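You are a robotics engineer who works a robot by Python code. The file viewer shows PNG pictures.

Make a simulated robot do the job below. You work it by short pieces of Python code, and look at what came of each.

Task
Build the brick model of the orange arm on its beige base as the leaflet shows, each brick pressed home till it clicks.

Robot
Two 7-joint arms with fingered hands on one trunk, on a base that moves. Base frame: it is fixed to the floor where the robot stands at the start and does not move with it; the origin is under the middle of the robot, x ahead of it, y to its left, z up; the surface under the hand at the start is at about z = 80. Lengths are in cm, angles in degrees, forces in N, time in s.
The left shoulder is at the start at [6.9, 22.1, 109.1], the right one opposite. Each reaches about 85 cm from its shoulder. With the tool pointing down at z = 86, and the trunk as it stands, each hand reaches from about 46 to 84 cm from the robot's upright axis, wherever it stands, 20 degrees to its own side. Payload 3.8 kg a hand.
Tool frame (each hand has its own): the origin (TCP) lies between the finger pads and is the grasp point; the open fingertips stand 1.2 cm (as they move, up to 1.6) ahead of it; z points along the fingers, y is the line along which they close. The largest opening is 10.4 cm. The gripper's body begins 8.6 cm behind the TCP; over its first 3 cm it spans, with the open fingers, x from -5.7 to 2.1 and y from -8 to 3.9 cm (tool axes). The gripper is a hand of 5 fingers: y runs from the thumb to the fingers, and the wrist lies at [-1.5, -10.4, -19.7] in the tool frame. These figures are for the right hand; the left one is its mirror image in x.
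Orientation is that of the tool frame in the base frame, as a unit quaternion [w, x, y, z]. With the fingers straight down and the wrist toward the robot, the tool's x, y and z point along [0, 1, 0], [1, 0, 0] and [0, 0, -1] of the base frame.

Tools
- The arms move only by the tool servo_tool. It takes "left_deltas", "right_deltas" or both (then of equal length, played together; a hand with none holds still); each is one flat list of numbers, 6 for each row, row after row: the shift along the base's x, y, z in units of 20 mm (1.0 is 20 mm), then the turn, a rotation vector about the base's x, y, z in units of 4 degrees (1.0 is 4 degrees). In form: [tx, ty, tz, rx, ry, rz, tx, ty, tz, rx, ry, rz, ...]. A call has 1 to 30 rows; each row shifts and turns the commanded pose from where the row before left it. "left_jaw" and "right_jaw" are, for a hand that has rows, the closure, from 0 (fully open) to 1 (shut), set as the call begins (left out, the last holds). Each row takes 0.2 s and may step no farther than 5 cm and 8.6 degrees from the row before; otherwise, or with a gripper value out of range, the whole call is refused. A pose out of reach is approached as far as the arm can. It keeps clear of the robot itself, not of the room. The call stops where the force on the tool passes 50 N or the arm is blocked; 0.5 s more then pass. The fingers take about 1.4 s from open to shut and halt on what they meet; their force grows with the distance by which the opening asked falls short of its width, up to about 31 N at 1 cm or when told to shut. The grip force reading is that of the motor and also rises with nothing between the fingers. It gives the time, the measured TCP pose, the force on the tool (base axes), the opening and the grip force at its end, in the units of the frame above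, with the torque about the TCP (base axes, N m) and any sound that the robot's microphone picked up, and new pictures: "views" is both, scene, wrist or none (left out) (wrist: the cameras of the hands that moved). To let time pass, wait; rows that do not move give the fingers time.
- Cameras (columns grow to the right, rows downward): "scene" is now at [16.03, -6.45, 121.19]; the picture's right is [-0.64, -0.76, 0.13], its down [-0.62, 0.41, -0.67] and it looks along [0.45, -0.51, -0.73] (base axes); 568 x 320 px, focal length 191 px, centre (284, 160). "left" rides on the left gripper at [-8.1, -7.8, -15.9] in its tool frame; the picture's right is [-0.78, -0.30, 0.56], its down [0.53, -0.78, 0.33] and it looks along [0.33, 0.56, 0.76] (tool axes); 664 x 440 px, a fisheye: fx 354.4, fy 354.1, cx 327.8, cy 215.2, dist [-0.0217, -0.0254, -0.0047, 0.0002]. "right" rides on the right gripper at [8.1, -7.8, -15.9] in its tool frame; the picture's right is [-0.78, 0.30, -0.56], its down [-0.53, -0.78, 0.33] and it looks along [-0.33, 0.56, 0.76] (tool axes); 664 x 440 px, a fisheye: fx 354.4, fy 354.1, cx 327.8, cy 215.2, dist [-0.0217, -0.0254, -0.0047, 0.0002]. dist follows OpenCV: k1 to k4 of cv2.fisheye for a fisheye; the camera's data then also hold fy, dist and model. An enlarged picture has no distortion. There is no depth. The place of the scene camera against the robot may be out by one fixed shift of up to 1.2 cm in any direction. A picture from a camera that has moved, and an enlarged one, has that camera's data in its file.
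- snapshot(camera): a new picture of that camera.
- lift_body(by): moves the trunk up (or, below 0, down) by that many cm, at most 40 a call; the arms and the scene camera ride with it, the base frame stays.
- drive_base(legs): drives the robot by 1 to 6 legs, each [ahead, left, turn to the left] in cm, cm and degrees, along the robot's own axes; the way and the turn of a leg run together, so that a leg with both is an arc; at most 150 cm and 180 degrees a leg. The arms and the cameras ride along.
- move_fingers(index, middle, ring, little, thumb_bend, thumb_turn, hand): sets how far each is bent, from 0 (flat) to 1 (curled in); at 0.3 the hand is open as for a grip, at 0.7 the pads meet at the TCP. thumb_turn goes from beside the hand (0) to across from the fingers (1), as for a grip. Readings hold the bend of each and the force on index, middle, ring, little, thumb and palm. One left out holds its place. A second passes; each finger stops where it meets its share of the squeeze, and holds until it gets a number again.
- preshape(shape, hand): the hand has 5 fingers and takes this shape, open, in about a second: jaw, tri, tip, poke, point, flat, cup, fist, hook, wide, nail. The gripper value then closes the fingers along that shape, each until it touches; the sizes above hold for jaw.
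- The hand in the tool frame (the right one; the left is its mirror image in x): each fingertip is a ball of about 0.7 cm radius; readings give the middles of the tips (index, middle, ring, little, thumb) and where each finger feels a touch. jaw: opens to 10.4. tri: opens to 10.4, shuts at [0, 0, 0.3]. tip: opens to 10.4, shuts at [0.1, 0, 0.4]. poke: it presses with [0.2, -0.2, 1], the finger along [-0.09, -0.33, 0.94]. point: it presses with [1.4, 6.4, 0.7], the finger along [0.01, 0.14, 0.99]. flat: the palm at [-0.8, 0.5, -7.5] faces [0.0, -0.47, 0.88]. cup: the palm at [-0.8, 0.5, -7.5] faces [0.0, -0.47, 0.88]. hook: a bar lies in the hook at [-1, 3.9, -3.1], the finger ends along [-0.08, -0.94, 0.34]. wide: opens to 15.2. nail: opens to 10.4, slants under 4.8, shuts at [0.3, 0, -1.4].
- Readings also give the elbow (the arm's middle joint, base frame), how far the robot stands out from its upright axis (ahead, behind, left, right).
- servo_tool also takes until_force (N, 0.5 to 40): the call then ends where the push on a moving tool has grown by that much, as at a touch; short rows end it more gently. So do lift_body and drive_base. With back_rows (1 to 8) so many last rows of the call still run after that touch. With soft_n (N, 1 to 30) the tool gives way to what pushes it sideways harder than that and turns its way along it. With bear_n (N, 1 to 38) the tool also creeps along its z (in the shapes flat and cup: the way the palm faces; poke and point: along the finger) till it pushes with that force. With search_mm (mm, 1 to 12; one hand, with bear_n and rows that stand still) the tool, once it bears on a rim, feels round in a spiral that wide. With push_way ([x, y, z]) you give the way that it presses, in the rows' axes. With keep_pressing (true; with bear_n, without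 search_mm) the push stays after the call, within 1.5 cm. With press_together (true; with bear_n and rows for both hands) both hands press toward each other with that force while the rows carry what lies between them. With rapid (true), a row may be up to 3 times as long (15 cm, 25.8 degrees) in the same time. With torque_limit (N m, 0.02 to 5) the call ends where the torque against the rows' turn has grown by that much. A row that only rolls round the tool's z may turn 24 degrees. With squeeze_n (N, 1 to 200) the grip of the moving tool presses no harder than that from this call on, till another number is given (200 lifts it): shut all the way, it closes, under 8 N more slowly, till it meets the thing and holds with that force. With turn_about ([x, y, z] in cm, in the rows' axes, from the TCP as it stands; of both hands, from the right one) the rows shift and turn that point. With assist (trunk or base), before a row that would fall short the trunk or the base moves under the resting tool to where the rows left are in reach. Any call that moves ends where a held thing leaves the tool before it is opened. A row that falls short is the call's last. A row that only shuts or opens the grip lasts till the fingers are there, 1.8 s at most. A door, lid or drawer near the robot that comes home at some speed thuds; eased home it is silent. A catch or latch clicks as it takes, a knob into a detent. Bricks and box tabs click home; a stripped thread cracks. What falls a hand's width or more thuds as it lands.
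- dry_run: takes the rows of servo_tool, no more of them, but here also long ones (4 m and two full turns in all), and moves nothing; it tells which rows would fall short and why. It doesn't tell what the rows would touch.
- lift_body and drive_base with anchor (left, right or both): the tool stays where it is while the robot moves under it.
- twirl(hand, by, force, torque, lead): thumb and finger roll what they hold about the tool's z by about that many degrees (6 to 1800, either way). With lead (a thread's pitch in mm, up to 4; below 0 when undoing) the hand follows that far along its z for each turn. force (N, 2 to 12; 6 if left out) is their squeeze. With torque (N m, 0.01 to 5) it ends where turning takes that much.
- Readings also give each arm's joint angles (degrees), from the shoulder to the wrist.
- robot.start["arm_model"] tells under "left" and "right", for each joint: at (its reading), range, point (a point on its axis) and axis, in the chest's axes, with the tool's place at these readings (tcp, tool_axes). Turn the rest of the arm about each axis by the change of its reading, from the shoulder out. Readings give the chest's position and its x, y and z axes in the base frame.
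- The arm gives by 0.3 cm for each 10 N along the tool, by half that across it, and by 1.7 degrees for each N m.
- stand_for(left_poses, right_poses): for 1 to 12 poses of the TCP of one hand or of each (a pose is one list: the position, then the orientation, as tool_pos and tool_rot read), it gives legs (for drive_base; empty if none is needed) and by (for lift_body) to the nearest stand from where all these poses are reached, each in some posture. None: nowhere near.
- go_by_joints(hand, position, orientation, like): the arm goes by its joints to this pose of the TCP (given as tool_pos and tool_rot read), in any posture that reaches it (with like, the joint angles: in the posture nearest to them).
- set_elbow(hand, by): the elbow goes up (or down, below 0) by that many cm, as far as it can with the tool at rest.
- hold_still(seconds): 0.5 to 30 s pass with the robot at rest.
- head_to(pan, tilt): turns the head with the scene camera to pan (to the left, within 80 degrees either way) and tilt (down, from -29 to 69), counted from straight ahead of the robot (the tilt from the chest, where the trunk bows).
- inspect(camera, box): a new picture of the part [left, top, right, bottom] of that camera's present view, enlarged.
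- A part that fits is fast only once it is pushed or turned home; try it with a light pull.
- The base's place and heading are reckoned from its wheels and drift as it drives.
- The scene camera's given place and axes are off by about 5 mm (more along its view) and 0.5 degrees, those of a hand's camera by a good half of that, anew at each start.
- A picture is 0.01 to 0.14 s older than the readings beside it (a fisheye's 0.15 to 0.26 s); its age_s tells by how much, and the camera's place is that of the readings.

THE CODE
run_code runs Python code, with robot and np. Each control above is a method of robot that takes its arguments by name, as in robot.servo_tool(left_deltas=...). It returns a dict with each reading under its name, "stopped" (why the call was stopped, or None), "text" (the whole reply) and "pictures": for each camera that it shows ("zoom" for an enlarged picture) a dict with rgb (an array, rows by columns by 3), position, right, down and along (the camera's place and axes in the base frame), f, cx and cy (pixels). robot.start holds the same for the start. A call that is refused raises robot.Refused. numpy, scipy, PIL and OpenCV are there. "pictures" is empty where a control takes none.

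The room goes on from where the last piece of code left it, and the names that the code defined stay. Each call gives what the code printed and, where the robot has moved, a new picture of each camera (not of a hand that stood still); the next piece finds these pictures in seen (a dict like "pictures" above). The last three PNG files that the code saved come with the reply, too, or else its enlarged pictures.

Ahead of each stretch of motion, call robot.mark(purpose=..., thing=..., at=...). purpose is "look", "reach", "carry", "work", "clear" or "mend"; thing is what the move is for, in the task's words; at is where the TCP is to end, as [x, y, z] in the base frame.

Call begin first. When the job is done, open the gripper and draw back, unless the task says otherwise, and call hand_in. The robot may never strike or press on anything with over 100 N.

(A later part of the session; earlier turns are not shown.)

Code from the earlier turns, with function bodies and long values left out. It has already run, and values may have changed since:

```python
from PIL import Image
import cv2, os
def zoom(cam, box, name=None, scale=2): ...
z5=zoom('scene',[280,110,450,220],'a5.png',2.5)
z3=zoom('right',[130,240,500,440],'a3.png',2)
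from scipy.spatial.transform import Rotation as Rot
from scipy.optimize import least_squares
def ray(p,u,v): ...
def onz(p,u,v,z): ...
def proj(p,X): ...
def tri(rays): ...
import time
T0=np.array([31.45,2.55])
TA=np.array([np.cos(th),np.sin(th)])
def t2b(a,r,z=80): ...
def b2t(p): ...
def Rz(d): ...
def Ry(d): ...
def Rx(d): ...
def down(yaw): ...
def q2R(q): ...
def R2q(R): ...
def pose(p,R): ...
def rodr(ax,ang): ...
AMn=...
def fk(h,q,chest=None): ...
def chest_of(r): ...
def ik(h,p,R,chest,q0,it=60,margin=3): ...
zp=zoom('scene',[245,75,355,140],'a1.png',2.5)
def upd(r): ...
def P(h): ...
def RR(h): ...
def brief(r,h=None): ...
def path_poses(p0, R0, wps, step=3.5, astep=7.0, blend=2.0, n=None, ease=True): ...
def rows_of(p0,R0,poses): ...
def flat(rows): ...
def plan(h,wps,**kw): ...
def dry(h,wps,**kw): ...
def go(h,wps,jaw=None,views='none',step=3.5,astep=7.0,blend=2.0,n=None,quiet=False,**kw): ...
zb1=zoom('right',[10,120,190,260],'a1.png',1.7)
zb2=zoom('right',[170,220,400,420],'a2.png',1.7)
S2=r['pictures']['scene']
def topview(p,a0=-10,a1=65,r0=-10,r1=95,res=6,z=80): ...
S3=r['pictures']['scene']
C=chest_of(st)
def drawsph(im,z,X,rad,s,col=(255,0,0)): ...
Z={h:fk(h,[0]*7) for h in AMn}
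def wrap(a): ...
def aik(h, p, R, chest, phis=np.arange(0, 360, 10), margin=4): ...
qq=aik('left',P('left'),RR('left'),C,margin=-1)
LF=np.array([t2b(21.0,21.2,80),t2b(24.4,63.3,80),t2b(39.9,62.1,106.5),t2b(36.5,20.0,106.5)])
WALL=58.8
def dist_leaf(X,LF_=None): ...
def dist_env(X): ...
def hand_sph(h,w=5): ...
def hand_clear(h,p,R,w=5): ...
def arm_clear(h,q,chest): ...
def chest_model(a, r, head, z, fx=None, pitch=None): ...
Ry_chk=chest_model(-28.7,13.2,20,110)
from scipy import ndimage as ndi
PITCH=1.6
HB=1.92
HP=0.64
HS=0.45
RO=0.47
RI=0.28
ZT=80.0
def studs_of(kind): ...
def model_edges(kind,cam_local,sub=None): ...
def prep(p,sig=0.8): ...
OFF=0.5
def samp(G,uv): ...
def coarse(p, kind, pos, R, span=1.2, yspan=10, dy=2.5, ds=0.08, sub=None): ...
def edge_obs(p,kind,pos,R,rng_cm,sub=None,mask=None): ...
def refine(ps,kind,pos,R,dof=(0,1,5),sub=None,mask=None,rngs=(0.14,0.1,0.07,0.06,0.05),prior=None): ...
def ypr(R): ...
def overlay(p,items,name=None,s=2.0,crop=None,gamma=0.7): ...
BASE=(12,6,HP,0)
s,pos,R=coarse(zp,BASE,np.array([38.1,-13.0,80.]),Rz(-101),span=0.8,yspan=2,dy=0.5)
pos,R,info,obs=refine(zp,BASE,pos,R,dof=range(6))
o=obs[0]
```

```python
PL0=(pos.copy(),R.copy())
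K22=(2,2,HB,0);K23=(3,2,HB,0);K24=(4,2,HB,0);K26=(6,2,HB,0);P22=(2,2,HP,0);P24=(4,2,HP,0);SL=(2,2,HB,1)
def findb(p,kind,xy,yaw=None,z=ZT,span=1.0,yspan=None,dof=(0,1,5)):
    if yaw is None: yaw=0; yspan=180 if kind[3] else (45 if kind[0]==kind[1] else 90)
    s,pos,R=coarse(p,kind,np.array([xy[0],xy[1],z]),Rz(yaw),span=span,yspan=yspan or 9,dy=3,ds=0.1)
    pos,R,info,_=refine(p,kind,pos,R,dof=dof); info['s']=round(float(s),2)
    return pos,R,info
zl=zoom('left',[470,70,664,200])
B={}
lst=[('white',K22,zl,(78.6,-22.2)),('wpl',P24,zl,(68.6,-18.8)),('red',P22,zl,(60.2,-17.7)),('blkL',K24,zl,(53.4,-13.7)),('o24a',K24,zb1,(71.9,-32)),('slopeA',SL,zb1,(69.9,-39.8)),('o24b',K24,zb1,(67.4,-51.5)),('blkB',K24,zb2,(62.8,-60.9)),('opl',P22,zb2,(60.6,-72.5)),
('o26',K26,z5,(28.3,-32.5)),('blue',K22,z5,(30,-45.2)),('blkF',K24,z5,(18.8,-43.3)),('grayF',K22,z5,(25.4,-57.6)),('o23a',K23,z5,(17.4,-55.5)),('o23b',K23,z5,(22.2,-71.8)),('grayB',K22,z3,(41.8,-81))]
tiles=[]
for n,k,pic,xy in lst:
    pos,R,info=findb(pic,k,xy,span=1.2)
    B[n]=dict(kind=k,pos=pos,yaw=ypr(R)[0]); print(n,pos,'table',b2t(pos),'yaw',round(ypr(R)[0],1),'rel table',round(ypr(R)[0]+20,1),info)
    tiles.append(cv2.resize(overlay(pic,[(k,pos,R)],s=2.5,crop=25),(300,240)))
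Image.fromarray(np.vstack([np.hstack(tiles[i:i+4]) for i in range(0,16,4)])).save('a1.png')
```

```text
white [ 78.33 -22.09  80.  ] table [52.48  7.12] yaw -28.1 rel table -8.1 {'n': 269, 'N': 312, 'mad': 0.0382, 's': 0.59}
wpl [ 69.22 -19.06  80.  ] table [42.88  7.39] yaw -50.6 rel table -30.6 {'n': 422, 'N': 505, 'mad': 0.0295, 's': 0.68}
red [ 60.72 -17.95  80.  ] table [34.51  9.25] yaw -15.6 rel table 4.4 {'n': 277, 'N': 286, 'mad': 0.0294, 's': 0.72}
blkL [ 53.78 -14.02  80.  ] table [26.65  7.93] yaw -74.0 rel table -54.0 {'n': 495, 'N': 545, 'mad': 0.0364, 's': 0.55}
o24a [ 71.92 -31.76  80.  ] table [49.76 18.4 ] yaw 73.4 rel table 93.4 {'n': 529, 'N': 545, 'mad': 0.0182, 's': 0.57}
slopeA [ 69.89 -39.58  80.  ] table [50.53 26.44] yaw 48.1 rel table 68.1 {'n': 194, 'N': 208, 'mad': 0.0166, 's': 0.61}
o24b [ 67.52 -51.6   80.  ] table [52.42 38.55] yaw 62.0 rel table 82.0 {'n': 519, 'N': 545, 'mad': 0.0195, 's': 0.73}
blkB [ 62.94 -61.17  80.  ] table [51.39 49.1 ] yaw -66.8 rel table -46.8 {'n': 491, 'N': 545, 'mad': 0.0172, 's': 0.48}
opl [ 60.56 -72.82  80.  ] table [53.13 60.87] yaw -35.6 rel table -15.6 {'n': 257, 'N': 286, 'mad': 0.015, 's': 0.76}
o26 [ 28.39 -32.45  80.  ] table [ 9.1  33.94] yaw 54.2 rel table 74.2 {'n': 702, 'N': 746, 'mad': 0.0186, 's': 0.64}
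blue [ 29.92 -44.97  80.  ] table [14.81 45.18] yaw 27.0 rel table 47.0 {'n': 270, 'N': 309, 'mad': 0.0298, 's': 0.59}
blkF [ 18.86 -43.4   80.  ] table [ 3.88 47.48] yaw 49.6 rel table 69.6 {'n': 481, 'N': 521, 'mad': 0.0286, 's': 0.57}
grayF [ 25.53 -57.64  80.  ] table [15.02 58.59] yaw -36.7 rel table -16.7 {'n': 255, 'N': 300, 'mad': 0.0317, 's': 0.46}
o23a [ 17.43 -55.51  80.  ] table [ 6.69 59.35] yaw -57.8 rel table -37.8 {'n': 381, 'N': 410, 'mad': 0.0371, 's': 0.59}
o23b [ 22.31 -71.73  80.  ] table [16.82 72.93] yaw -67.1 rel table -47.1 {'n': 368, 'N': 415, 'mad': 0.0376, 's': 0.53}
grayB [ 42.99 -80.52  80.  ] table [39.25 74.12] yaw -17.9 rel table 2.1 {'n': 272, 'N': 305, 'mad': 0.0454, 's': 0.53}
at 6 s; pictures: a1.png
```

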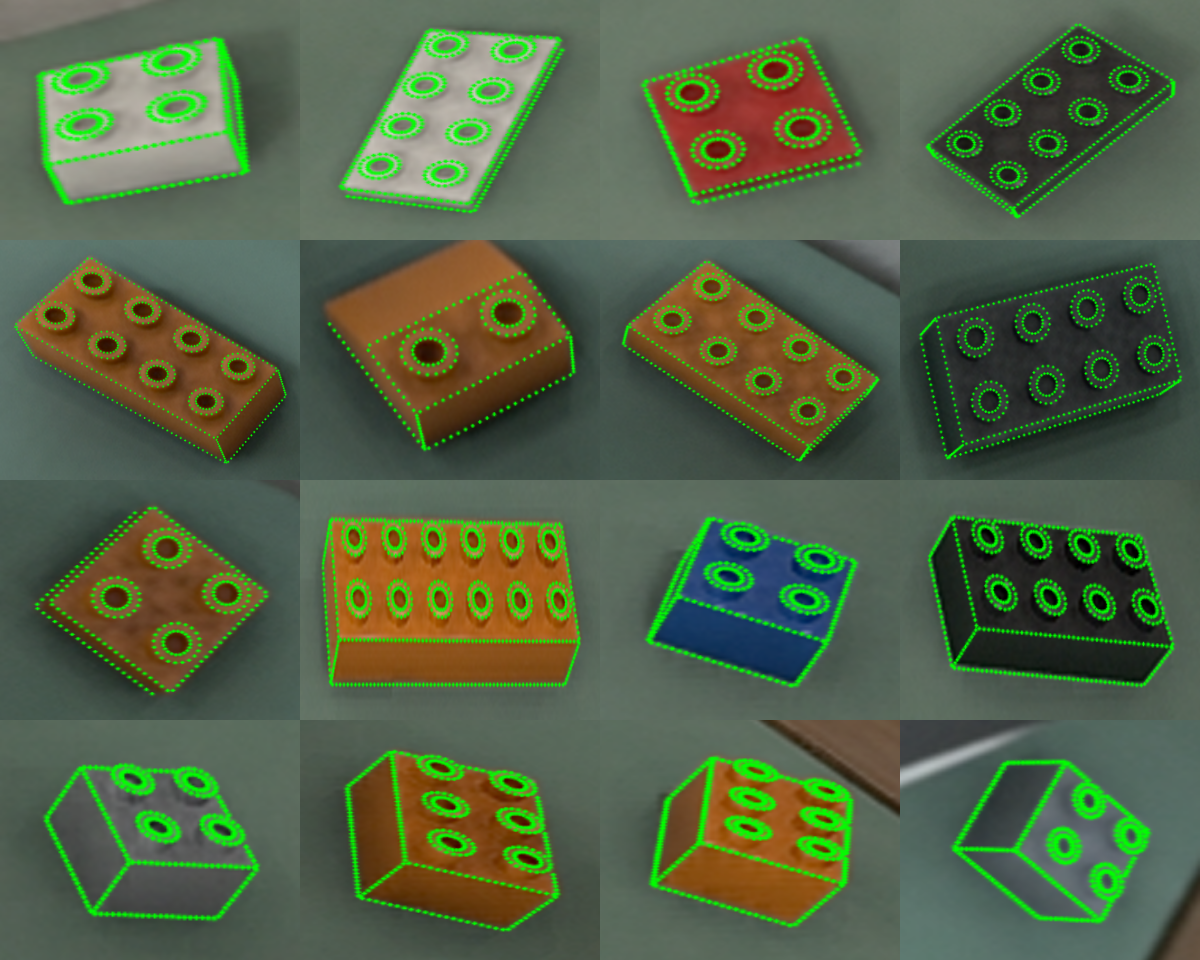

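```python
def grasp_R(yaw,ty=0,tx=0): return down(yaw)@Ry(ty)@Rx(tx)
def width_of(b,k): return (b['kind'][0] if k%2==0 else b['kind'][1])*PITCH
for n in ['white','wpl','o24a','slopeA','o24b','blkB','opl','grayB']:
    b=B[n]
    for h in ['right','left']:
        s=''
        for k in range(4):
            yaw=wrap(b['yaw']+90*k); p=b['pos']+[0,0,1.2]
            c=[hand_clear(h,p,grasp_R(yaw,ty),width_of(b,k)+1.6) for ty in(-15,0,15)]
            s+=' | yawT %4d w%.1f '%(wrap(yaw+20),width_of(b,k))+' '.join('%4.1f'%x for x in c)
        print('%-6s'%n,h[0],s)
```

```text
white  r  | yawT   -8 w3.2  1.7  1.8  1.9 | yawT   81 w3.2  1.2 -0.0 -2.9 | yawT  171 w3.2 -7.7 -8.4 -9.1 | yawT  -98 w3.2 -9.7 -5.7 -1.1
white  l  | yawT   -8 w3.2  1.2  1.2  1.3 | yawT   81 w3.2  1.3 -3.3 -7.3 | yawT  171 w3.2 -7.2 -8.0 -8.7 | yawT  -98 w3.2 -5.8 -0.8  2.1
wpl    r  | yawT  -30 w6.4  1.5  3.6  4.5 | yawT   59 w3.2  1.3  1.2  4.7 | yawT  149 w6.4  4.6  2.0 -0.6 | yawT -120 w3.2 -1.6  1.9  4.2
wpl    l  | yawT  -30 w6.4  0.0  3.0  3.9 | yawT   59 w3.2  2.8  0.8  2.4 | yawT  149 w6.4  4.2  1.9 -0.2 | yawT -120 w3.2  0.8  3.6 -0.3
o24a   r  | yawT   93 w6.4  3.5  2.7 -2.3 | yawT -176 w3.2 -5.8 -5.5 -5.2 | yawT  -86 w6.4 -5.4 -1.3  3.3 | yawT    3 w3.2  2.6  0.9  1.3
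o24a   l  | yawT   93 w6.4  2.3 -2.4 -6.4 | yawT -176 w3.2 -5.9 -5.6 -5.3 | yawT  -86 w6.4 -1.1  2.8  4.0 | yawT    3 w3.2  4.5  1.3  1.0
slopeA r  | yawT   68 w3.2  1.7  1.7 -0.3 | yawT  158 w3.2 -4.2 -6.1 -8.0 | yawT -111 w3.2 -9.0 -5.2 -0.9 | yawT  -21 w3.2  3.5  1.3 -0.1
slopeA l  | yawT   68 w3.2  1.4  1.2 -2.6 | yawT  158 w3.2 -3.5 -5.2 -6.9 | yawT -111 w3.2 -5.9 -1.2  3.6 | yawT  -21 w3.2  2.2  2.4  0.7
o24b   r  | yawT   82 w6.4  1.0  0.0 -2.9 | yawT  172 w3.2 -7.6 -8.3 -9.0 | yawT  -97 w6.4 -9.6 -5.6 -1.0 | yawT   -7 w3.2  1.7  1.7  1.3
o24b   l  | yawT   82 w6.4  1.3 -3.3 -7.3 | yawT  172 w3.2 -7.2 -7.9 -8.6 | yawT  -97 w6.4 -5.7 -0.7  2.4 | yawT   -7 w3.2  1.2  1.3  1.4
blkB   r  | yawT  -46 w6.4  1.7  2.5 -0.4 | yawT   43 w3.2  0.3  0.8 -0.2 | yawT  133 w6.4 -1.2 -5.0 -8.7 | yawT -136 w3.2 -9.8 -7.0 -3.8
blkB   l  | yawT  -46 w6.4 -0.7 -0.3  0.3 | yawT   43 w3.2 -0.9  1.3  2.3 | yawT  133 w6.4 -3.6 -7.0 -10.0 | yawT -136 w3.2 -8.8 -5.4 -1.9
opl    r  | yawT  -15 w3.2  1.0  0.9  0.6 | yawT   74 w3.2  0.2 -0.8 -2.9 | yawT  164 w3.2 -7.6 -9.0 -10.3 | yawT -105 w3.2 -11.1 -7.2 -2.7
opl    l  | yawT  -15 w3.2 -0.0  0.1  0.3 | yawT   74 w3.2  1.8 -2.6 -6.5 | yawT  164 w3.2 -6.8 -8.1 -9.5 | yawT -105 w3.2 -7.6 -2.8  2.0
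grayB  r  | yawT    2 w3.2 -0.2  2.4  6.6 | yawT   92 w3.2  8.9  9.8  8.4 | yawT -177 w3.2  4.8  5.0  5.2 | yawT  -87 w3.2  0.9 -2.9 -1.0
grayB  l  | yawT    2 w3.2  2.2  6.3  9.3 | yawT   92 w3.2  7.9  8.3  4.3 | yawT -177 w3.2  4.7  4.9  5.1 | yawT  -87 w3.2  0.7 -1.0 -2.7
at 6 s; pictures: none, as the robot has not moved
```

```python
R1b=robot.snapshot(camera='right')['pictures']['right']
print(proj(R1b,np.array([t2b(59,142,z) for z in (78,100,120,140,160)])))
zc1=zoom('scene',[330,150,450,260],'a1.png',2)
zc2=zoom('right',[480,40,664,260],'a2.png',1.5)
zc3=zoom('scene',[60,235,200,320],'a3.png',2.5)
```

```text
[[509.16 387.82]
 [572.49 379.32]
 [632.09 364.72]
 [684.9  342.54]
 [721.05 314.14]]
at 6 s; pictures: a1.png, a2.png, a3.png
```

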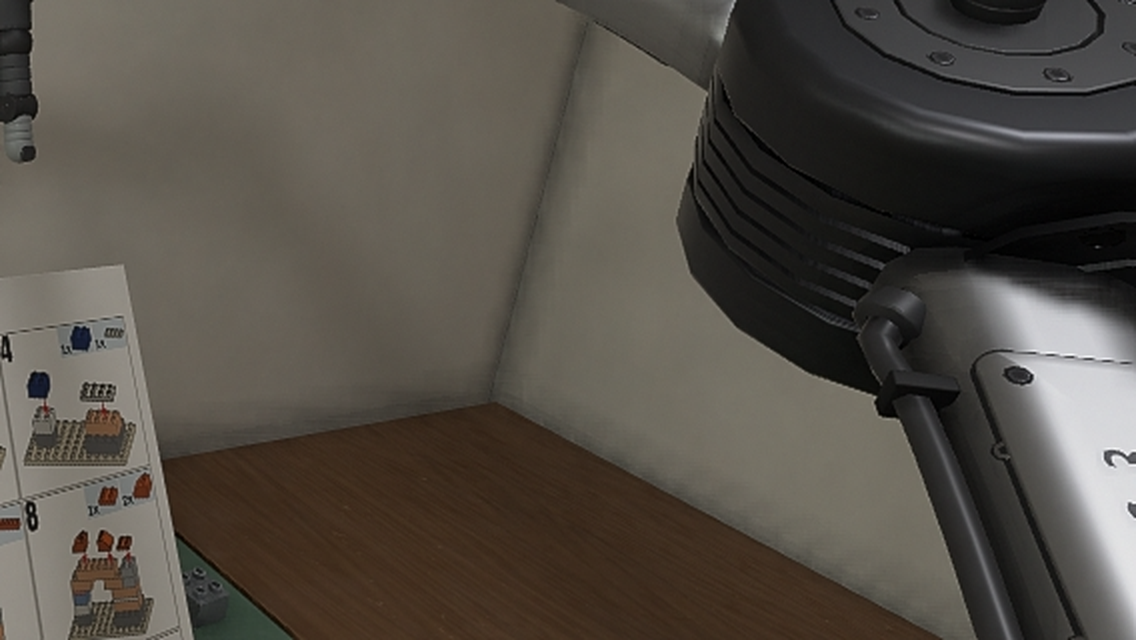

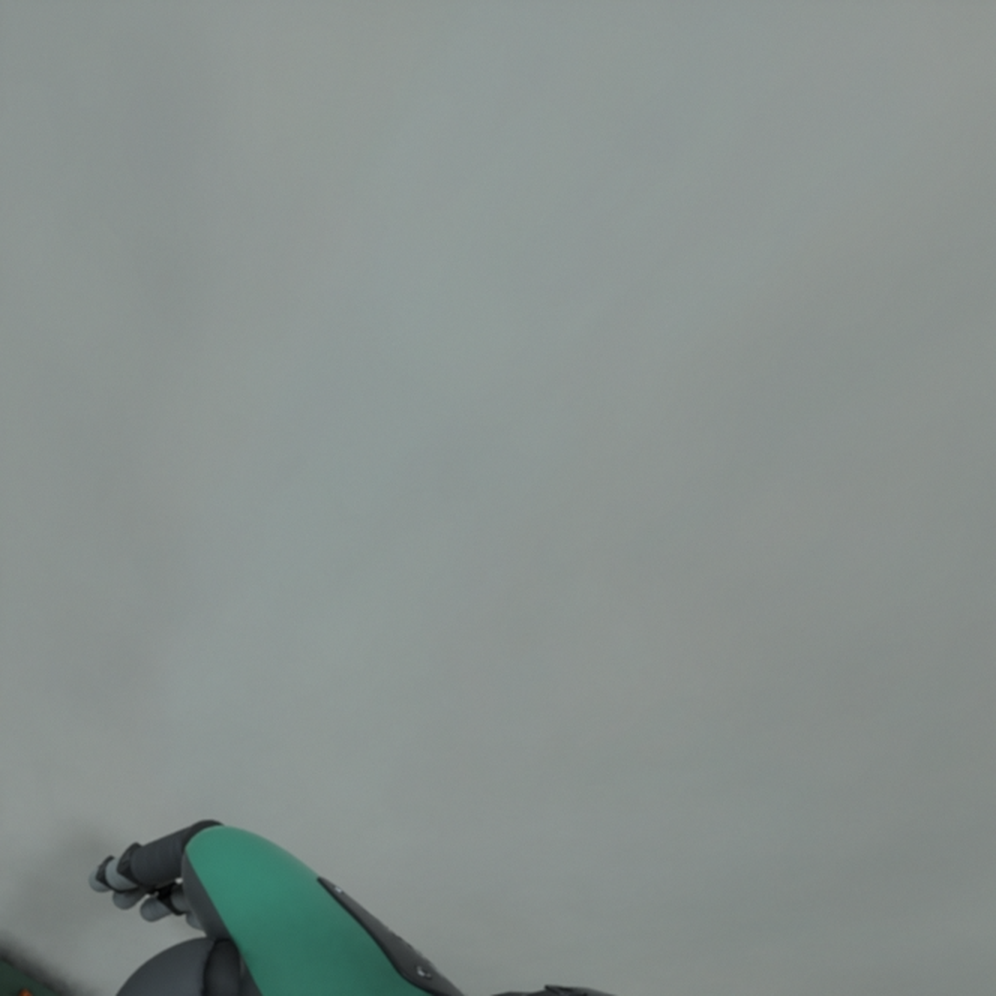

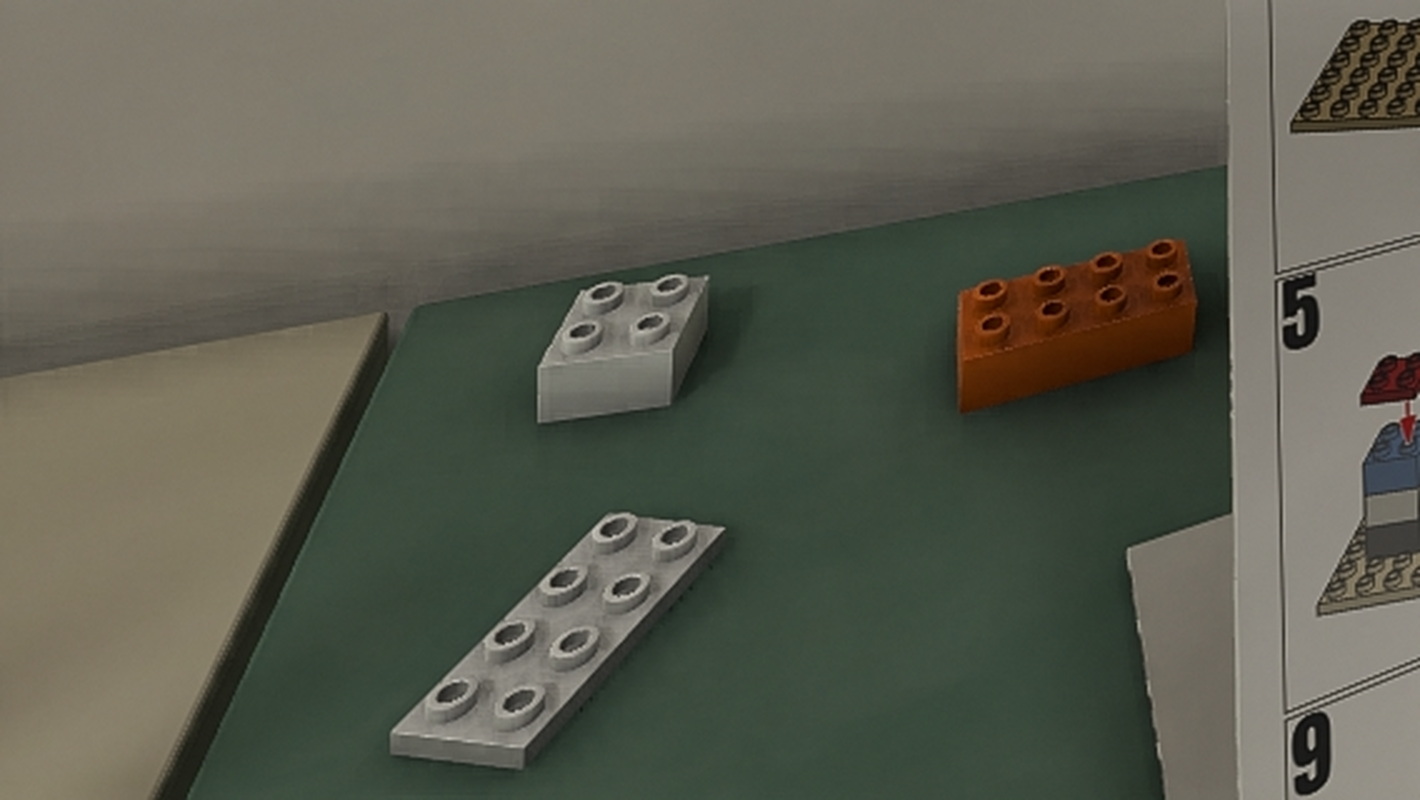

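```python
def fk_pts(h,Q,chest):
    # vectorised elbow, mid-forearm, wrist
    cp,cR=chest; sg=1 if h=='left' else -1
    p0,R0_,pts0,_=Z[h]; Sh=pts0[1]
    Rs=Rot.from_euler('YXZ',np.stack([-Q[:,0],sg*Q[:,1],sg*Q[:,2]],1),degrees=True).as_matrix()
    R4=Rs@Rot.from_euler('Y',-Q[:,3:4],degrees=True).as_matrix()
    E=Sh+Rs@(pts0[3]-Sh); M=E+R4@(pts0[4]-pts0[3]); W=E+R4@(pts0[5]-pts0[3])
    f=lambda X:X@cR.T+cp
    return f(Sh[None])[0],f(E),f(M),f(W)
def arm_clear_v(h,Q,chest):
    S,E,M,W=fk_pts(h,Q,chest); t=np.linspace(0.15,1,10)[None,:,None]
    X=np.concatenate([W[:,None]+(M-W)[:,None]*t,M[:,None]+(E-M)[:,None]*t[:,::4],E[:,None],S+(E-S)[:,None]*t[:,::3]],1)
    rad=np.r_[np.full(10,3.0),np.full(3,3.6),7,np.full(4,5.0)]; Xf=X.reshape(-1,3)
    dt=np.hypot(np.maximum(-(Xf[:,:2]-T0)@TA,0),Xf[:,2]-80)
    return (np.minimum(dist_env(Xf),dt).reshape(len(Q),-1)-rad).min(1)
def cands(n,h,minc=0.5,txs=(-8,0,8,14),tys=(-25,-15,-8,0,8,15,25)):
    b=B[n]; out=[]
    for k in range(4):
        if b['kind'][3] and k%2==0: continue
        yaw=wrap(b['yaw']+90*k); p=b['pos']+[0,0,1.2]
        for ty in tys:
            for tx in txs:
                if (b['kind'][2]<1 or width_of(b,k)>4) and abs(tx)>8: continue
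                R=grasp_R(yaw,ty,tx); c=hand_clear(h,p,R,width_of(b,k)+1.6)
                if c>minc: out.append((c,p,R,round(wrap(yaw+20)),ty,tx))
    return out
def best_at(cs,h,ch):
    best=(-9,)
    for c,p,R,y,ty,tx in cs:
        if c<=best[0]: continue
        Q=aik(h,p,R,ch,phis=np.arange(0,360,15))
        if len(Q)==0: continue
        a=arm_clear_v(h,Q,ch); v=min(c,a.max())
        if v>best[0]: best=(v,y,ty,tx,Q[a.argmax()])
    return best
t=time.time()
far=['white','o24a','slopeA','o24b','blkB','opl','grayB']
CS={n:sorted(cands(n,'right'),key=lambda c:-c[0]) for n in far}; print({n:len(CS[n]) for n in far})
for head in (30,60,80):
  for z in (112,122,130,138):
    for r_ in (25,35,45):
        ch=chest_model(-20,r_,head,z)
        print(head,z,r_,' | '.join(('%4.1f %4d %3d %3d'%b[:4] if len(b)>1 else '      --         ') for b in [best_at(CS[n],'right',ch) for n in far]))
print(time.time()-t)
```

```text
{'white': 40, 'o24a': 44, 'slopeA': 24, 'o24b': 32, 'blkB': 26, 'opl': 16, 'grayB': 91}
30 112 25  2.2   -8   8  -8 |  3.9  -87  25  -8 |  0.2  158 -15  14 |  0.2   -8   0  14 | -0.1   43  -8  14 |  1.4  -16  25   0 |  9.6    2  25  -8
30 112 35 -0.0   -8   8  -8 |  0.1  -87  25   0 | -0.7  -22  -8  14 | -0.4   82  -8   0 |  0.6   43  15  -8 |  1.4  -16  25   0 | 10.9   92   8  -8
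30 112 45       --          | -2.4   93  -8  -8 | -2.4  -22   8  14 | -1.4   -8   0  14 |  1.8  133 -25   8 |  1.4  -16  25   0 | 10.9   92   8  -8
30 122 25  2.3   -8  15  -8 |  4.1  -87  25   0 |  0.0  -22  -8  14 | -0.0   82 -15   8 | -0.2   43  -8  14 |  1.4  -16  25   0 |  9.6    2  25  -8
30 122 35       --          |  0.1    3 -25  -8 | -0.8  -22   0  14 | -0.1   -8   0  14 | -0.3   43  15  -8 |  1.4  -16  25   0 | 10.3   92  -8  -8
30 122 45       --          | -2.4    3  25   8 | -2.4  -22   8  14 | -0.5   -8   0  14 |  0.6   43  15  -8 |  1.4  -16  25   0 | 10.9   92   8  -8
30 130 25  1.1   -8  25  -8 |  2.9    3 -25  -8 |  0.0  -22  -8  14 |  0.4   -8   0  14 | -0.2  -47  -8   8 |  1.0  -16  25   0 |  9.6    2  25  -8
30 130 35       --          | -2.3    3  25   0 | -1.6  -22   8  14 | -0.2   -8   0  14 | -0.5   43  -8  14 |  1.4  -16  25   0 |  9.6    2  25  -8
30 130 45       --          |       --          | -2.5  -22  25   8 | -1.8   -8  15  14 | -0.1   43  15  -8 |  1.4  -16  25   0 | 10.9   92   0  -8
30 138 25       --          | -2.3    3  25   0 | -2.3  -22   8   8 | -1.6   -8   0   8 | -1.9  -47   0   8 | -2.6  -16 -15  -8 |  5.2    2   8  -8
30 138 35       --          |       --          |       --          | -2.3   -8   0   0 | -1.8   43 -15  14 | -0.9  -16  15   0 |  9.6    2  25  -8
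30 138 45       --          |       --          |       --          |       --          | -2.3   43   0  -8 |  1.4  -16  25   0 |  9.6    2  25  -8
60 112 25  3.4  -98  25  14 |  6.5  -87  25   0 |  3.7  -22 -25  -8 |  1.3  -98  25  -8 |  2.0 -137  25  14 |  1.1   74 -25  -8 |  9.6    2  25  -8
60 112 35  3.4  -98  25  14 |  6.5  -87  25   0 |  2.6  -22 -25   0 |  1.0   -8 -15   8 |  2.0  133 -25   8 |  1.4  -16  25   0 | 10.9   92   0  -8
60 112 45  2.3   -8  15  -8 |  5.6  -87  25  -8 |  2.0  158 -25  14 |  0.9   -8 -25   8 |  2.3  133 -25   8 |  1.4  -16  25   0 | 10.9   92   8  -8
60 122 25  3.4  -98  25  14 |  6.5  -87  25   0 |  3.7  -22 -25  -8 |  1.3   -8   0   8 |  2.0 -137  25  14 |  1.0  -16  25   8 |  7.5   92 -25   8
60 122 35  2.3   -8  25  -8 |  6.5  -87  25   0 |  2.3  -22   0  14 |  1.2   -8  -8   8 |  2.6  133 -25   8 |  1.4  -16  25   0 | 10.0   92 -15  -8
60 122 45  2.3   -8  15  -8 |  2.7  -87  25   8 |  2.0  158 -25  14 |  1.2   -8  -8   8 |  3.0  133 -25   8 |  1.4  -16  25   0 | 10.9   92   8  -8
60 130 25  3.4  -98  25  14 |  6.5  -87  25   0 |  3.1  -22 -25  -8 |  1.2   -8   0   8 |  1.2  -47  -8   8 | -0.0  -16  25   0 |  5.2    2   8  -8
60 130 35  2.3   -8  25  -8 |  6.1  -87  25   0 |  2.1  -22  -8  14 |  0.9   -8 -25   8 |  1.9 -137  25  14 |  1.4  -16  25   0 |  9.6    2  25  -8
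60 130 45       --          |  2.0   93  -8   8 |  2.0  158 -25  14 |  1.0   -8  -8   8 |  1.5  133 -25   8 |  1.4  -16  25   0 | 10.9   92   0  -8
60 138 25  2.3   -8  25  -8 |  6.5  -87  25   0 |  2.2  -22   0  14 |  1.2   -8  -8   8 |  1.9 -137  25  14 | -1.7 -106  25   8 |  4.2  -88  25  14
60 138 35  0.1   -8  25  -8 |  2.9    3 -25  -8 |  2.1  -22  -8  14 |  1.2   -8  -8   8 |  1.7 -137  25  14 |  1.1  -16  25   0 |  7.4   92 -15  14
60 138 45       --          | -1.7    3  15   8 |  0.1  -22   8  14 |  1.0   82 -15   0 |  1.2  -47  -8   8 |  1.4  -16  25   0 |  9.6    2  25  -8
80 112 25  3.4  -98  25  14 |  6.5  -87  25   0 |  3.7  -22 -25  -8 |  1.8  -98  25   0 |  2.0 -137  25  14 | -0.7 -106  25   8 |  5.2    2   8  -8
80 112 35  3.4  -98  25  14 |  6.5  -87  25   0 |  3.7  -22 -25  -8 |  1.1   -8 -15   8 |  2.0 -137  25  14 |  1.1   74 -25  -8 |  9.6    2  25  -8
80 112 45  3.4  -98  25  14 |  6.5  -87  25   0 |  2.3  -22 -25  -8 |  1.1   -8 -15   8 |  2.3  133 -25   8 |  1.4  -16  25   0 | 10.9   92   8  -8
80 122 25  3.4  -98  25  14 |  6.5  -87  25   0 |  3.7  -22 -25  -8 |  1.4   -8   0   8 |  2.0 -137  25  14 | -0.2 -106  25   8 |  4.2  -88  25  14
80 122 35  3.4  -98  25  14 |  6.5  -87  25   0 |  3.4  -22 -25  -8 |  1.4   -8   0   8 |  2.0 -137  25  14 |  1.1   74 -25  -8 |  9.6    2  25  -8
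80 122 45  2.3   -8  25  -8 |  6.5  -87  25   0 |  2.4  -22   0  14 |  1.4   -8   0   8 |  3.2  133 -25   8 |  1.4  -16  25   0 | 10.9   92   0  -8
80 130 25  3.4  -98  25  14 |  6.5  -87  25   0 |  3.7  -22 -25  -8 |  1.4   -8   0   8 |  1.7  -47 -15   0 | -0.4 -106  25   8 |  4.2  -88  25  14
80 130 35  3.4  -98  25  14 |  6.5  -87  25   0 |  2.8  -22 -25  -8 |  1.4   -8   0   8 |  2.0 -137  25  14 |  1.0  -16  25   8 |  7.4   92 -15  14
80 130 45  2.3   -8  15  -8 |  5.3  -87  25   0 |  2.2  -22   0  14 |  1.4   -8   0   8 |  3.1  133 -25   8 |  1.4  -16  25   0 |  9.7   92   8   8
80 138 25  3.4  -98  25  14 |  6.5  -87  25   0 |  3.6  -22 -25  -8 |  1.4   -8   0   8 |  2.0 -137  25  14 | -2.5  -16 -25  -8 |       --         
80 138 35  2.3   -8  25  -8 |  6.5  -87  25   0 |  2.5  -22   0  14 |  1.4   -8   0   8 |  2.0 -137  25  14 | -0.5 -106  25   8 |  4.2  -88  25  14
80 138 45       --          |  3.1   93  -8   8 |  2.3  -22   0  14 |  1.4   -8   0   8 |  2.0 -137  25  14 |  1.4  -16  25   0 |  9.6    2  25  -8
2.9953596591949463
at 6 s; pictures: none, as the robot has not moved
```

```python
def jm(h,Q):
    m=AMn[h]['rng']; return np.minimum(Q-m[:,0],m[:,1]-Q).min(1)
def ok_elbow(h,Q,ch):
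    # elbow and forearm clear of own trunk and head (rough)
    S,E,M,W=fk_pts(h,Q,ch); cp,cR=ch
    def d(X):
        L=(X-cp)@cR; return np.hypot(np.hypot(L[:,0]-2,L[:,1]),np.maximum(L[:,2]-22,0))
    return (d(E)>21)&(d(M)>18)&(d(W)>18)&(d((M+W)/2)>17)
def score(h,p,R,ch):
    Q=aik(h,p,R,ch,margin=0)
    if len(Q)==0: return -1
    ok=ok_elbow(h,Q,ch)&(arm_clear_v(h,Q,ch)>2)
    return jm(h,Q[ok]).max() if ok.any() else -1
def cell(c,r_,zb=0,pl=None):
    pos,R=pl or PL0
    return pos+R@np.array([(c-5.5)*PITCH,(r_-2.5)*PITCH,0])+[0,0,zb]
near=['blkL','blkF','blue','wpl','red','o23a','o23b','grayF','o26']
for (a_,r_,head,z) in [(-20,33,60,130),(-20,33,60,138),(-20,35,50,130),(-20,35,70,134),(-20,38,60,125)]:
    ch=chest_model(a_,r_,head,z); print('STAND',a_,r_,head,z)
    for n in near:
        b=B[n]; print('  %-6s'%n,' '.join('y%4d w%.1f:%3d '%(wrap(b['yaw']+90*k+20),width_of(b,k),score('right',b['pos']+[0,0,1.2],down(b['yaw']+90*k),ch)) for k in range(4)))
    for c,zb in((1.5,2),(9.5,2),(1.5,12),(9.5,14)):
        print('  place',c,zb,' '.join('y%4d:%3d/%3d'%(y+20,score('right',cell(c,2.5,zb),down(y),ch),score('left',cell(c,2.5,zb),down(y),ch)) for y in(-11,79,169,-101)))
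```

```text
STAND -20 33 60 130
  blkL   y -54 w6.4: 25  y  35 w3.2: 39  y 125 w6.4: 10  y-144 w3.2: 30 
  blkF   y  69 w6.4: 18  y 159 w3.2: 17  y-110 w6.4:  9  y -20 w3.2: 11 
  blue   y  47 w3.2: 16  y 137 w3.2: 28  y-132 w3.2: 22  y -42 w3.2:  6 
  wpl    y -30 w6.4: 40  y  59 w3.2: -1  y 149 w6.4: -1  y-120 w3.2: -1 
  red    y   4 w3.2: 43  y  94 w3.2: -1  y-175 w3.2: -1  y -85 w3.2: 25 
  o23a   y -37 w4.8: 15  y  52 w3.2: 33  y 142 w4.8: 31  y-127 w3.2: 15 
  o23b   y -47 w4.8:  6  y  42 w3.2: 34  y 132 w4.8: 34  y-137 w3.2: 39 
  grayF  y -16 w3.2: 10  y  73 w3.2:  6  y 163 w3.2: 39  y-106 w3.2: 18 
  o26    y  74 w9.6: 10  y 164 w3.2: 19  y-105 w9.6: 21  y -15 w3.2: -1 
  place 1.5 2 y   9: 23/ 37 y  99: 30/ 10 y 189: 48/ -1 y -81: 24/ 15
  place 9.5 2 y   9: 18/ 25 y  99: 18/ -1 y 189: 40/ -1 y -81: 26/ 10
  place 1.5 12 y   9: 21/ 40 y  99: 16/ 11 y 189: 43/ -1 y -81: 20/ 24
  place 9.5 14 y   9: -1/ 25 y  99: -1/ -1 y 189: 24/ -1 y -81: 19/ 16
STAND -20 33 60 138
  blkL   y -54 w6.4: 32  y  35 w3.2: 54  y 125 w6.4: 12  y-144 w3.2: -1 
  blkF   y  69 w6.4: 34  y 159 w3.2: 33  y-110 w6.4: 27  y -20 w3.2: 15 
  blue   y  47 w3.2: 33  y 137 w3.2: 22  y-132 w3.2: 38  y -42 w3.2: 13 
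  wpl    y -30 w6.4: 26  y  59 w3.2: -1  y 149 w6.4: -1  y-120 w3.2: -1 
  red    y   4 w3.2: 52  y  94 w3.2: -1  y-175 w3.2: -1  y -85 w3.2: -1 
  o23a   y -37 w4.8: 22  y  52 w3.2: 38  y 142 w4.8: 29  y-127 w3.2: 32 
  o23b   y -47 w4.8: 28  y  42 w3.2: 35  y 132 w4.8: 42  y-137 w3.2: 28 
  grayF  y -16 w3.2: 13  y  73 w3.2: 30  y 163 w3.2: 44  y-106 w3.2: 34 
  o26    y  74 w9.6: 27  y 164 w3.2: 37  y-105 w9.6: 37  y -15 w3.2: -1 
  place 1.5 2 y   9: 31/ 32 y  99: 46/  0 y 189: 51/ -1 y -81: 28/ -1
  place 9.5 2 y   9: 34/ 21 y  99: 34/ -1 y 189: 56/ -1 y -81: 31/ -1
  place 1.5 12 y   9: 23/ 38 y  99: 27/ 11 y 189: 47/ -1 y -81: 23/ 18
  place 9.5 14 y   9: 11/ 26 y  99: 11/ -1 y 189: 34/ -1 y -81: 24/ 13
STAND -20 35 50 130
  blkL   y -54 w6.4: 26  y  35 w3.2: 50  y 125 w6.4: -1  y-144 w3.2: -1 
  blkF   y  69 w6.4: -1  y 159 w3.2: 16  y-110 w6.4: 12  y -20 w3.2: -1 
  blue   y  47 w3.2: 13  y 137 w3.2: 28  y-132 w3.2: 26  y -42 w3.2: 11 
  wpl    y -30 w6.4: 24  y  59 w3.2: -1  y 149 w6.4: -1  y-120 w3.2: -1 
  red    y   4 w3.2: 44  y  94 w3.2: -1  y-175 w3.2: -1  y -85 w3.2: -1 
  o23a   y -37 w4.8:  3  y  52 w3.2: -1  y 142 w4.8: 28  y-127 w3.2: 11 
  o23b   y -47 w4.8: 15  y  42 w3.2: 15  y 132 w4.8: 42  y-137 w3.2: 37 
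  grayF  y -16 w3.2: -1  y  73 w3.2: 31  y 163 w3.2: 36  y-106 w3.2: 18 
  o26    y  74 w9.6: 10  y 164 w3.2: 25  y-105 w9.6: 28  y -15 w3.2: -1 
  place 1.5 2 y   9: 27/ 47 y  99: 41/ 19 y 189: 44/ -1 y -81: 21/ 32
  place 9.5 2 y   9: 26/ 35 y  99: 24/  4 y 189: 45/ -1 y -81: 26/ 24
  place 1.5 12 y   9: 23/ 34 y  99: 27/ 18 y 189: 41/  8 y -81: 20/ 39
  place 9.5 14 y   9:  8/ 32 y  99:  7/  3 y 189: 36/ -1 y -81: 20/ 30
STAND -20 35 70 134
  blkL   y -54 w6.4: 30  y  35 w3.2: 42  y 125 w6.4: 14  y-144 w3.2: 33 
  blkF   y  69 w6.4: 28  y 159 w3.2: 18  y-110 w6.4: 17  y -20 w3.2: -1 
  blue   y  47 w3.2: 25  y 137 w3.2: 21  y-132 w3.2: 28  y -42 w3.2: 13 
  wpl    y -30 w6.4: 42  y  59 w3.2: -1  y 149 w6.4: -1  y-120 w3.2: -1 
  red    y   4 w3.2: 48  y  94 w3.2: -1  y-175 w3.2: -1  y -85 w3.2: 28 
  o23a   y -37 w4.8: 25  y  52 w3.2: 32  y 142 w4.8: 34  y-127 w3.2: 21 
  o23b   y -47 w4.8: 28  y  42 w3.2: 27  y 132 w4.8: 34  y-137 w3.2: 32 
  grayF  y -16 w3.2: 14  y  73 w3.2: 38  y 163 w3.2: 32  y-106 w3.2:  6 
  o26    y  74 w9.6: 18  y 164 w3.2: 26  y-105 w9.6: 26  y -15 w3.2: -1 
  place 1.5 2 y   9: 26/ 25 y  99: 34/ -1 y 189: 55/ -1 y -81: 26/ -1
  place 9.5 2 y   9: 23/ 17 y  99: 23/ -1 y 189: 44/ -1 y -81: 27/ -1
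  place 1.5 12 y   9: 18/ 30 y  99: 17/  3 y 189: 47/ -1 y -81: 24/  1
  place 9.5 14 y   9:  2/ 19 y  99:  2/ -1 y 189: 25/ -1 y -81: 21/  3
STAND -20 38 60 125
  blkL   y -54 w6.4: 25  y  35 w3.2: 39  y 125 w6.4:  8  y-144 w3.2: 22 
  blkF   y  69 w6.4: -1  y 159 w3.2:  5  y-110 w6.4:  2  y -20 w3.2: -1 
  blue   y  47 w3.2:  3  y 137 w3.2: 17  y-132 w3.2: 15  y -42 w3.2:  0 
  wpl    y -30 w6.4: 36  y  59 w3.2: -1  y 149 w6.4: -1  y-120 w3.2: -1 
  red    y   4 w3.2: 40  y  94 w3.2: -1  y-175 w3.2: -1  y -85 w3.2: 21 
  o23a   y -37 w4.8:  1  y  52 w3.2: -1  y 142 w4.8: 18  y-127 w3.2:  3 
  o23b   y -47 w4.8: 15  y  42 w3.2:  7  y 132 w4.8: 37  y-137 w3.2: 28 
  grayF  y -16 w3.2:  3  y  73 w3.2: 22  y 163 w3.2: 26  y-106 w3.2:  7 
  o26    y  74 w9.6: -1  y 164 w3.2: 14  y-105 w9.6: 19  y -15 w3.2:  5 
  place 1.5 2 y   9: 25/ 42 y  99: 31/ 15 y 189: 45/ -1 y -81: 23/ 18
  place 9.5 2 y   9: 16/ 30 y  99: 14/  1 y 189: 41/ -1 y -81: 22/ 15
  place 1.5 12 y   9: 20/ 40 y  99: 19/ 14 y 189: 43/ -1 y -81: 18/ 25
  place 9.5 14 y   9:  2/ 30 y  99: -1/  0 y 189: 28/ -1 y -81: 21/ 20
at 6 s; pictures: none, as the robot has not moved
```

```python
robot.mark(purpose='reach',thing='bricks behind the leaflet (raise the trunk)',at=[float(x) for x in P('right')+[0,0,26]])
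r=upd(robot.lift_body(by=26)); brief(r); print(r['stands out'],r['chest axes'],r['trunk travel left (down, up)'])
R2=robot.snapshot(camera='right')['pictures']['right']
zc=zoom('right',[170,230,400,430],'a1.png',1.7)
```

```text
left pos [51.36, -2.17, 136.75] ypr [-0.16  0.    0.  ] F [0.3, 0.1, 1.3] T [-0.04, -0.02, -0.02] w 10.35 g 0.1 ff [0.1, 0.0, 0.0, 0.0, 0.0, 0.0] q [83.2, 3.9, -45.7, 84.2, 36.6, -113.4, 50.0] elb [30.27, 21.96, 135.05]
right pos [54.82, -59.15, 140.87] ypr [-19.79   0.07  -0.09] F [0.7, 0.4, 0.0] T [-0.02, 0.02, 0.0] w 10.38 g 0.0 ff [0.0, 0.1, 0.1, 0.1, 0.0, 0.0] q [-43.2, 130.2, 42.4, 36.9, 114.8, -70.4, -1.6] elb [16.64, -42.85, 149.78]
 t 10.1 stopped None base [-0.21, 0.11, -0.1] chest [-2.87, 0.12, 136.37] {}
[61.9, 32.2, 29.2, 66.1] [[1.0, 0.0, -0.0024], [0.0, 1.0, 0.0003], [0.0024, -0.0003, 1.0]] [-43.5, 2.1]
at 10 s; pictures: scene, right, left, a1.png
```

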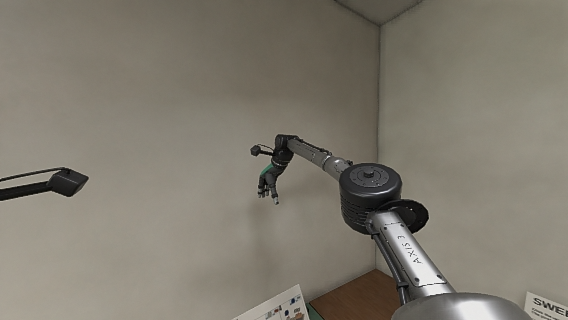

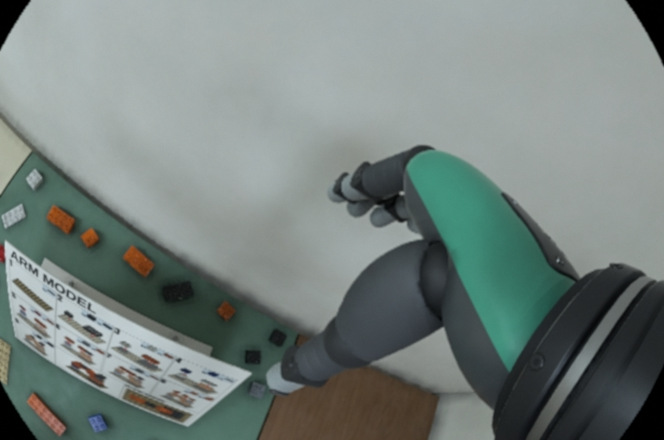

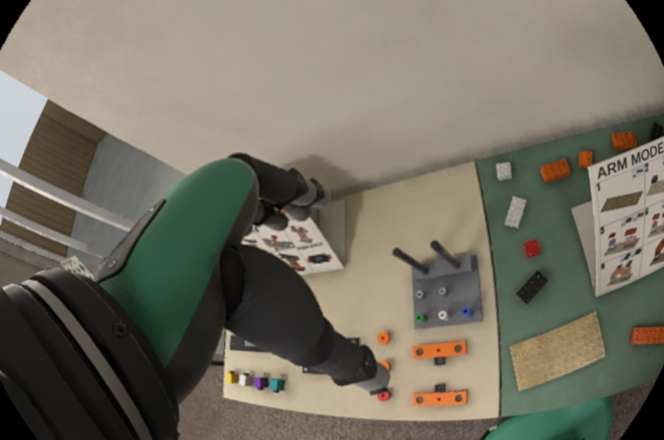

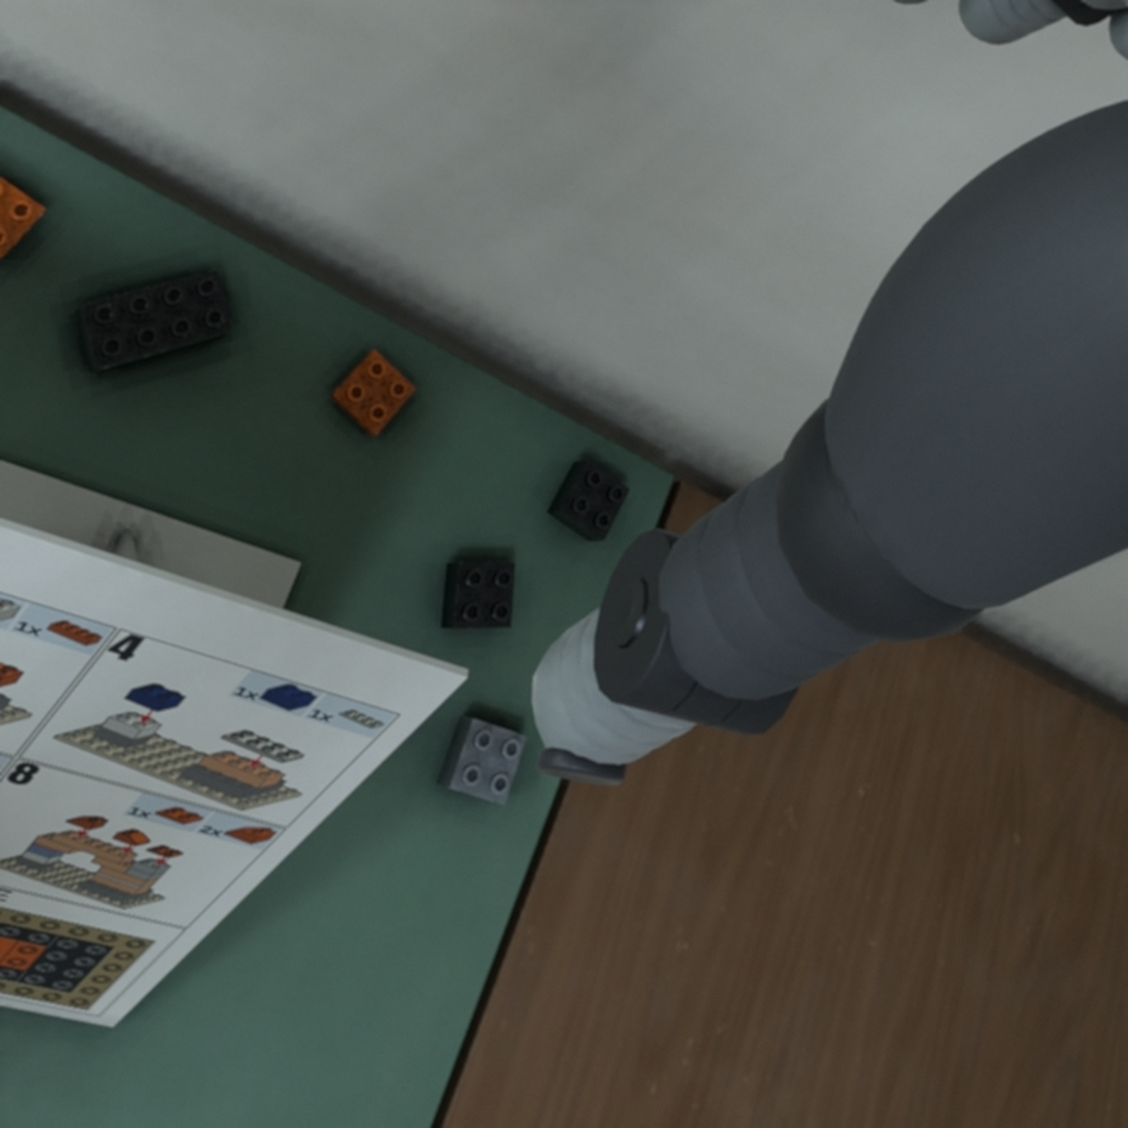

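```python
zd=zoom('right',[30,250,220,370],'a1.png',1.5)
ze=zoom('right',[100,380,280,440],'a2.png',1.5)
Image.fromarray(np.hstack([topview(zc,a0=-5,r0=30,res=10),topview(ze,a0=-5,r0=30,res=10)])).save('a3.png')
for n,(u,v) in dict(blk22a=(487,595),blk22b=(597,500),grayB=(490,762)).items():
    xy=onz(zc,u/1.7,v/1.7,82.3)[:2]; pos,R,info=findb(zc,K22,xy,span=0.6,dof=(0,1,5))
    B[n]=dict(kind=K22,pos=pos,yaw=ypr(R)[0]); print(n,pos,b2t(pos),ypr(R)[0]+20,info)
for n,(u,v,z) in dict(corner=(675,478,80),b1=(0,105,80),footR=(300,563,80.3),TR=(467,675,106.5),BR=(113,1026,80)).items():
    p=onz(zc,u/1.7,v/1.7,z); print(n,b2t(p))
print(zc['position'],b2t(zc['position']))
p,e=tri([ray(zc,467/1.7,675/1.7),ray(zb2,957/1.7,790/1.7),ray(zc1,122/2,265/2)]); print('TR',p,b2t(p),e)
```

```text
blk22a [ 50.77 -79.57  80.  ] [46.24 70.56] 20.535522432625847 {'n': 267, 'N': 289, 'mad': 0.0258, 's': 0.57}
blk22b [ 55.8  -85.61  80.  ] [53.03 74.51] -7.510647600670502 {'n': 271, 'N': 322, 'mad': 0.0348, 's': 0.59}
grayB [ 43.03 -80.63  80.  ] [39.33 74.2 ] 3.2603929041610265 {'n': 300, 'N': 322, 'mad': 0.0208, 's': 0.63}
corner [56.63 79.64]
b1 [57.52 37.23]
footR [44.26 61.28]
TR [40.11 61.61]
BR [25.03 63.  ]
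[ 50.24 -48.82 156.71] [35.23 41.85]
TR [ 47.63 -69.88 105.54] [39.98 62.52] [0.56, 0.19, 0.7]
at 10 s; pictures: a1.png, a2.png, a3.png
```

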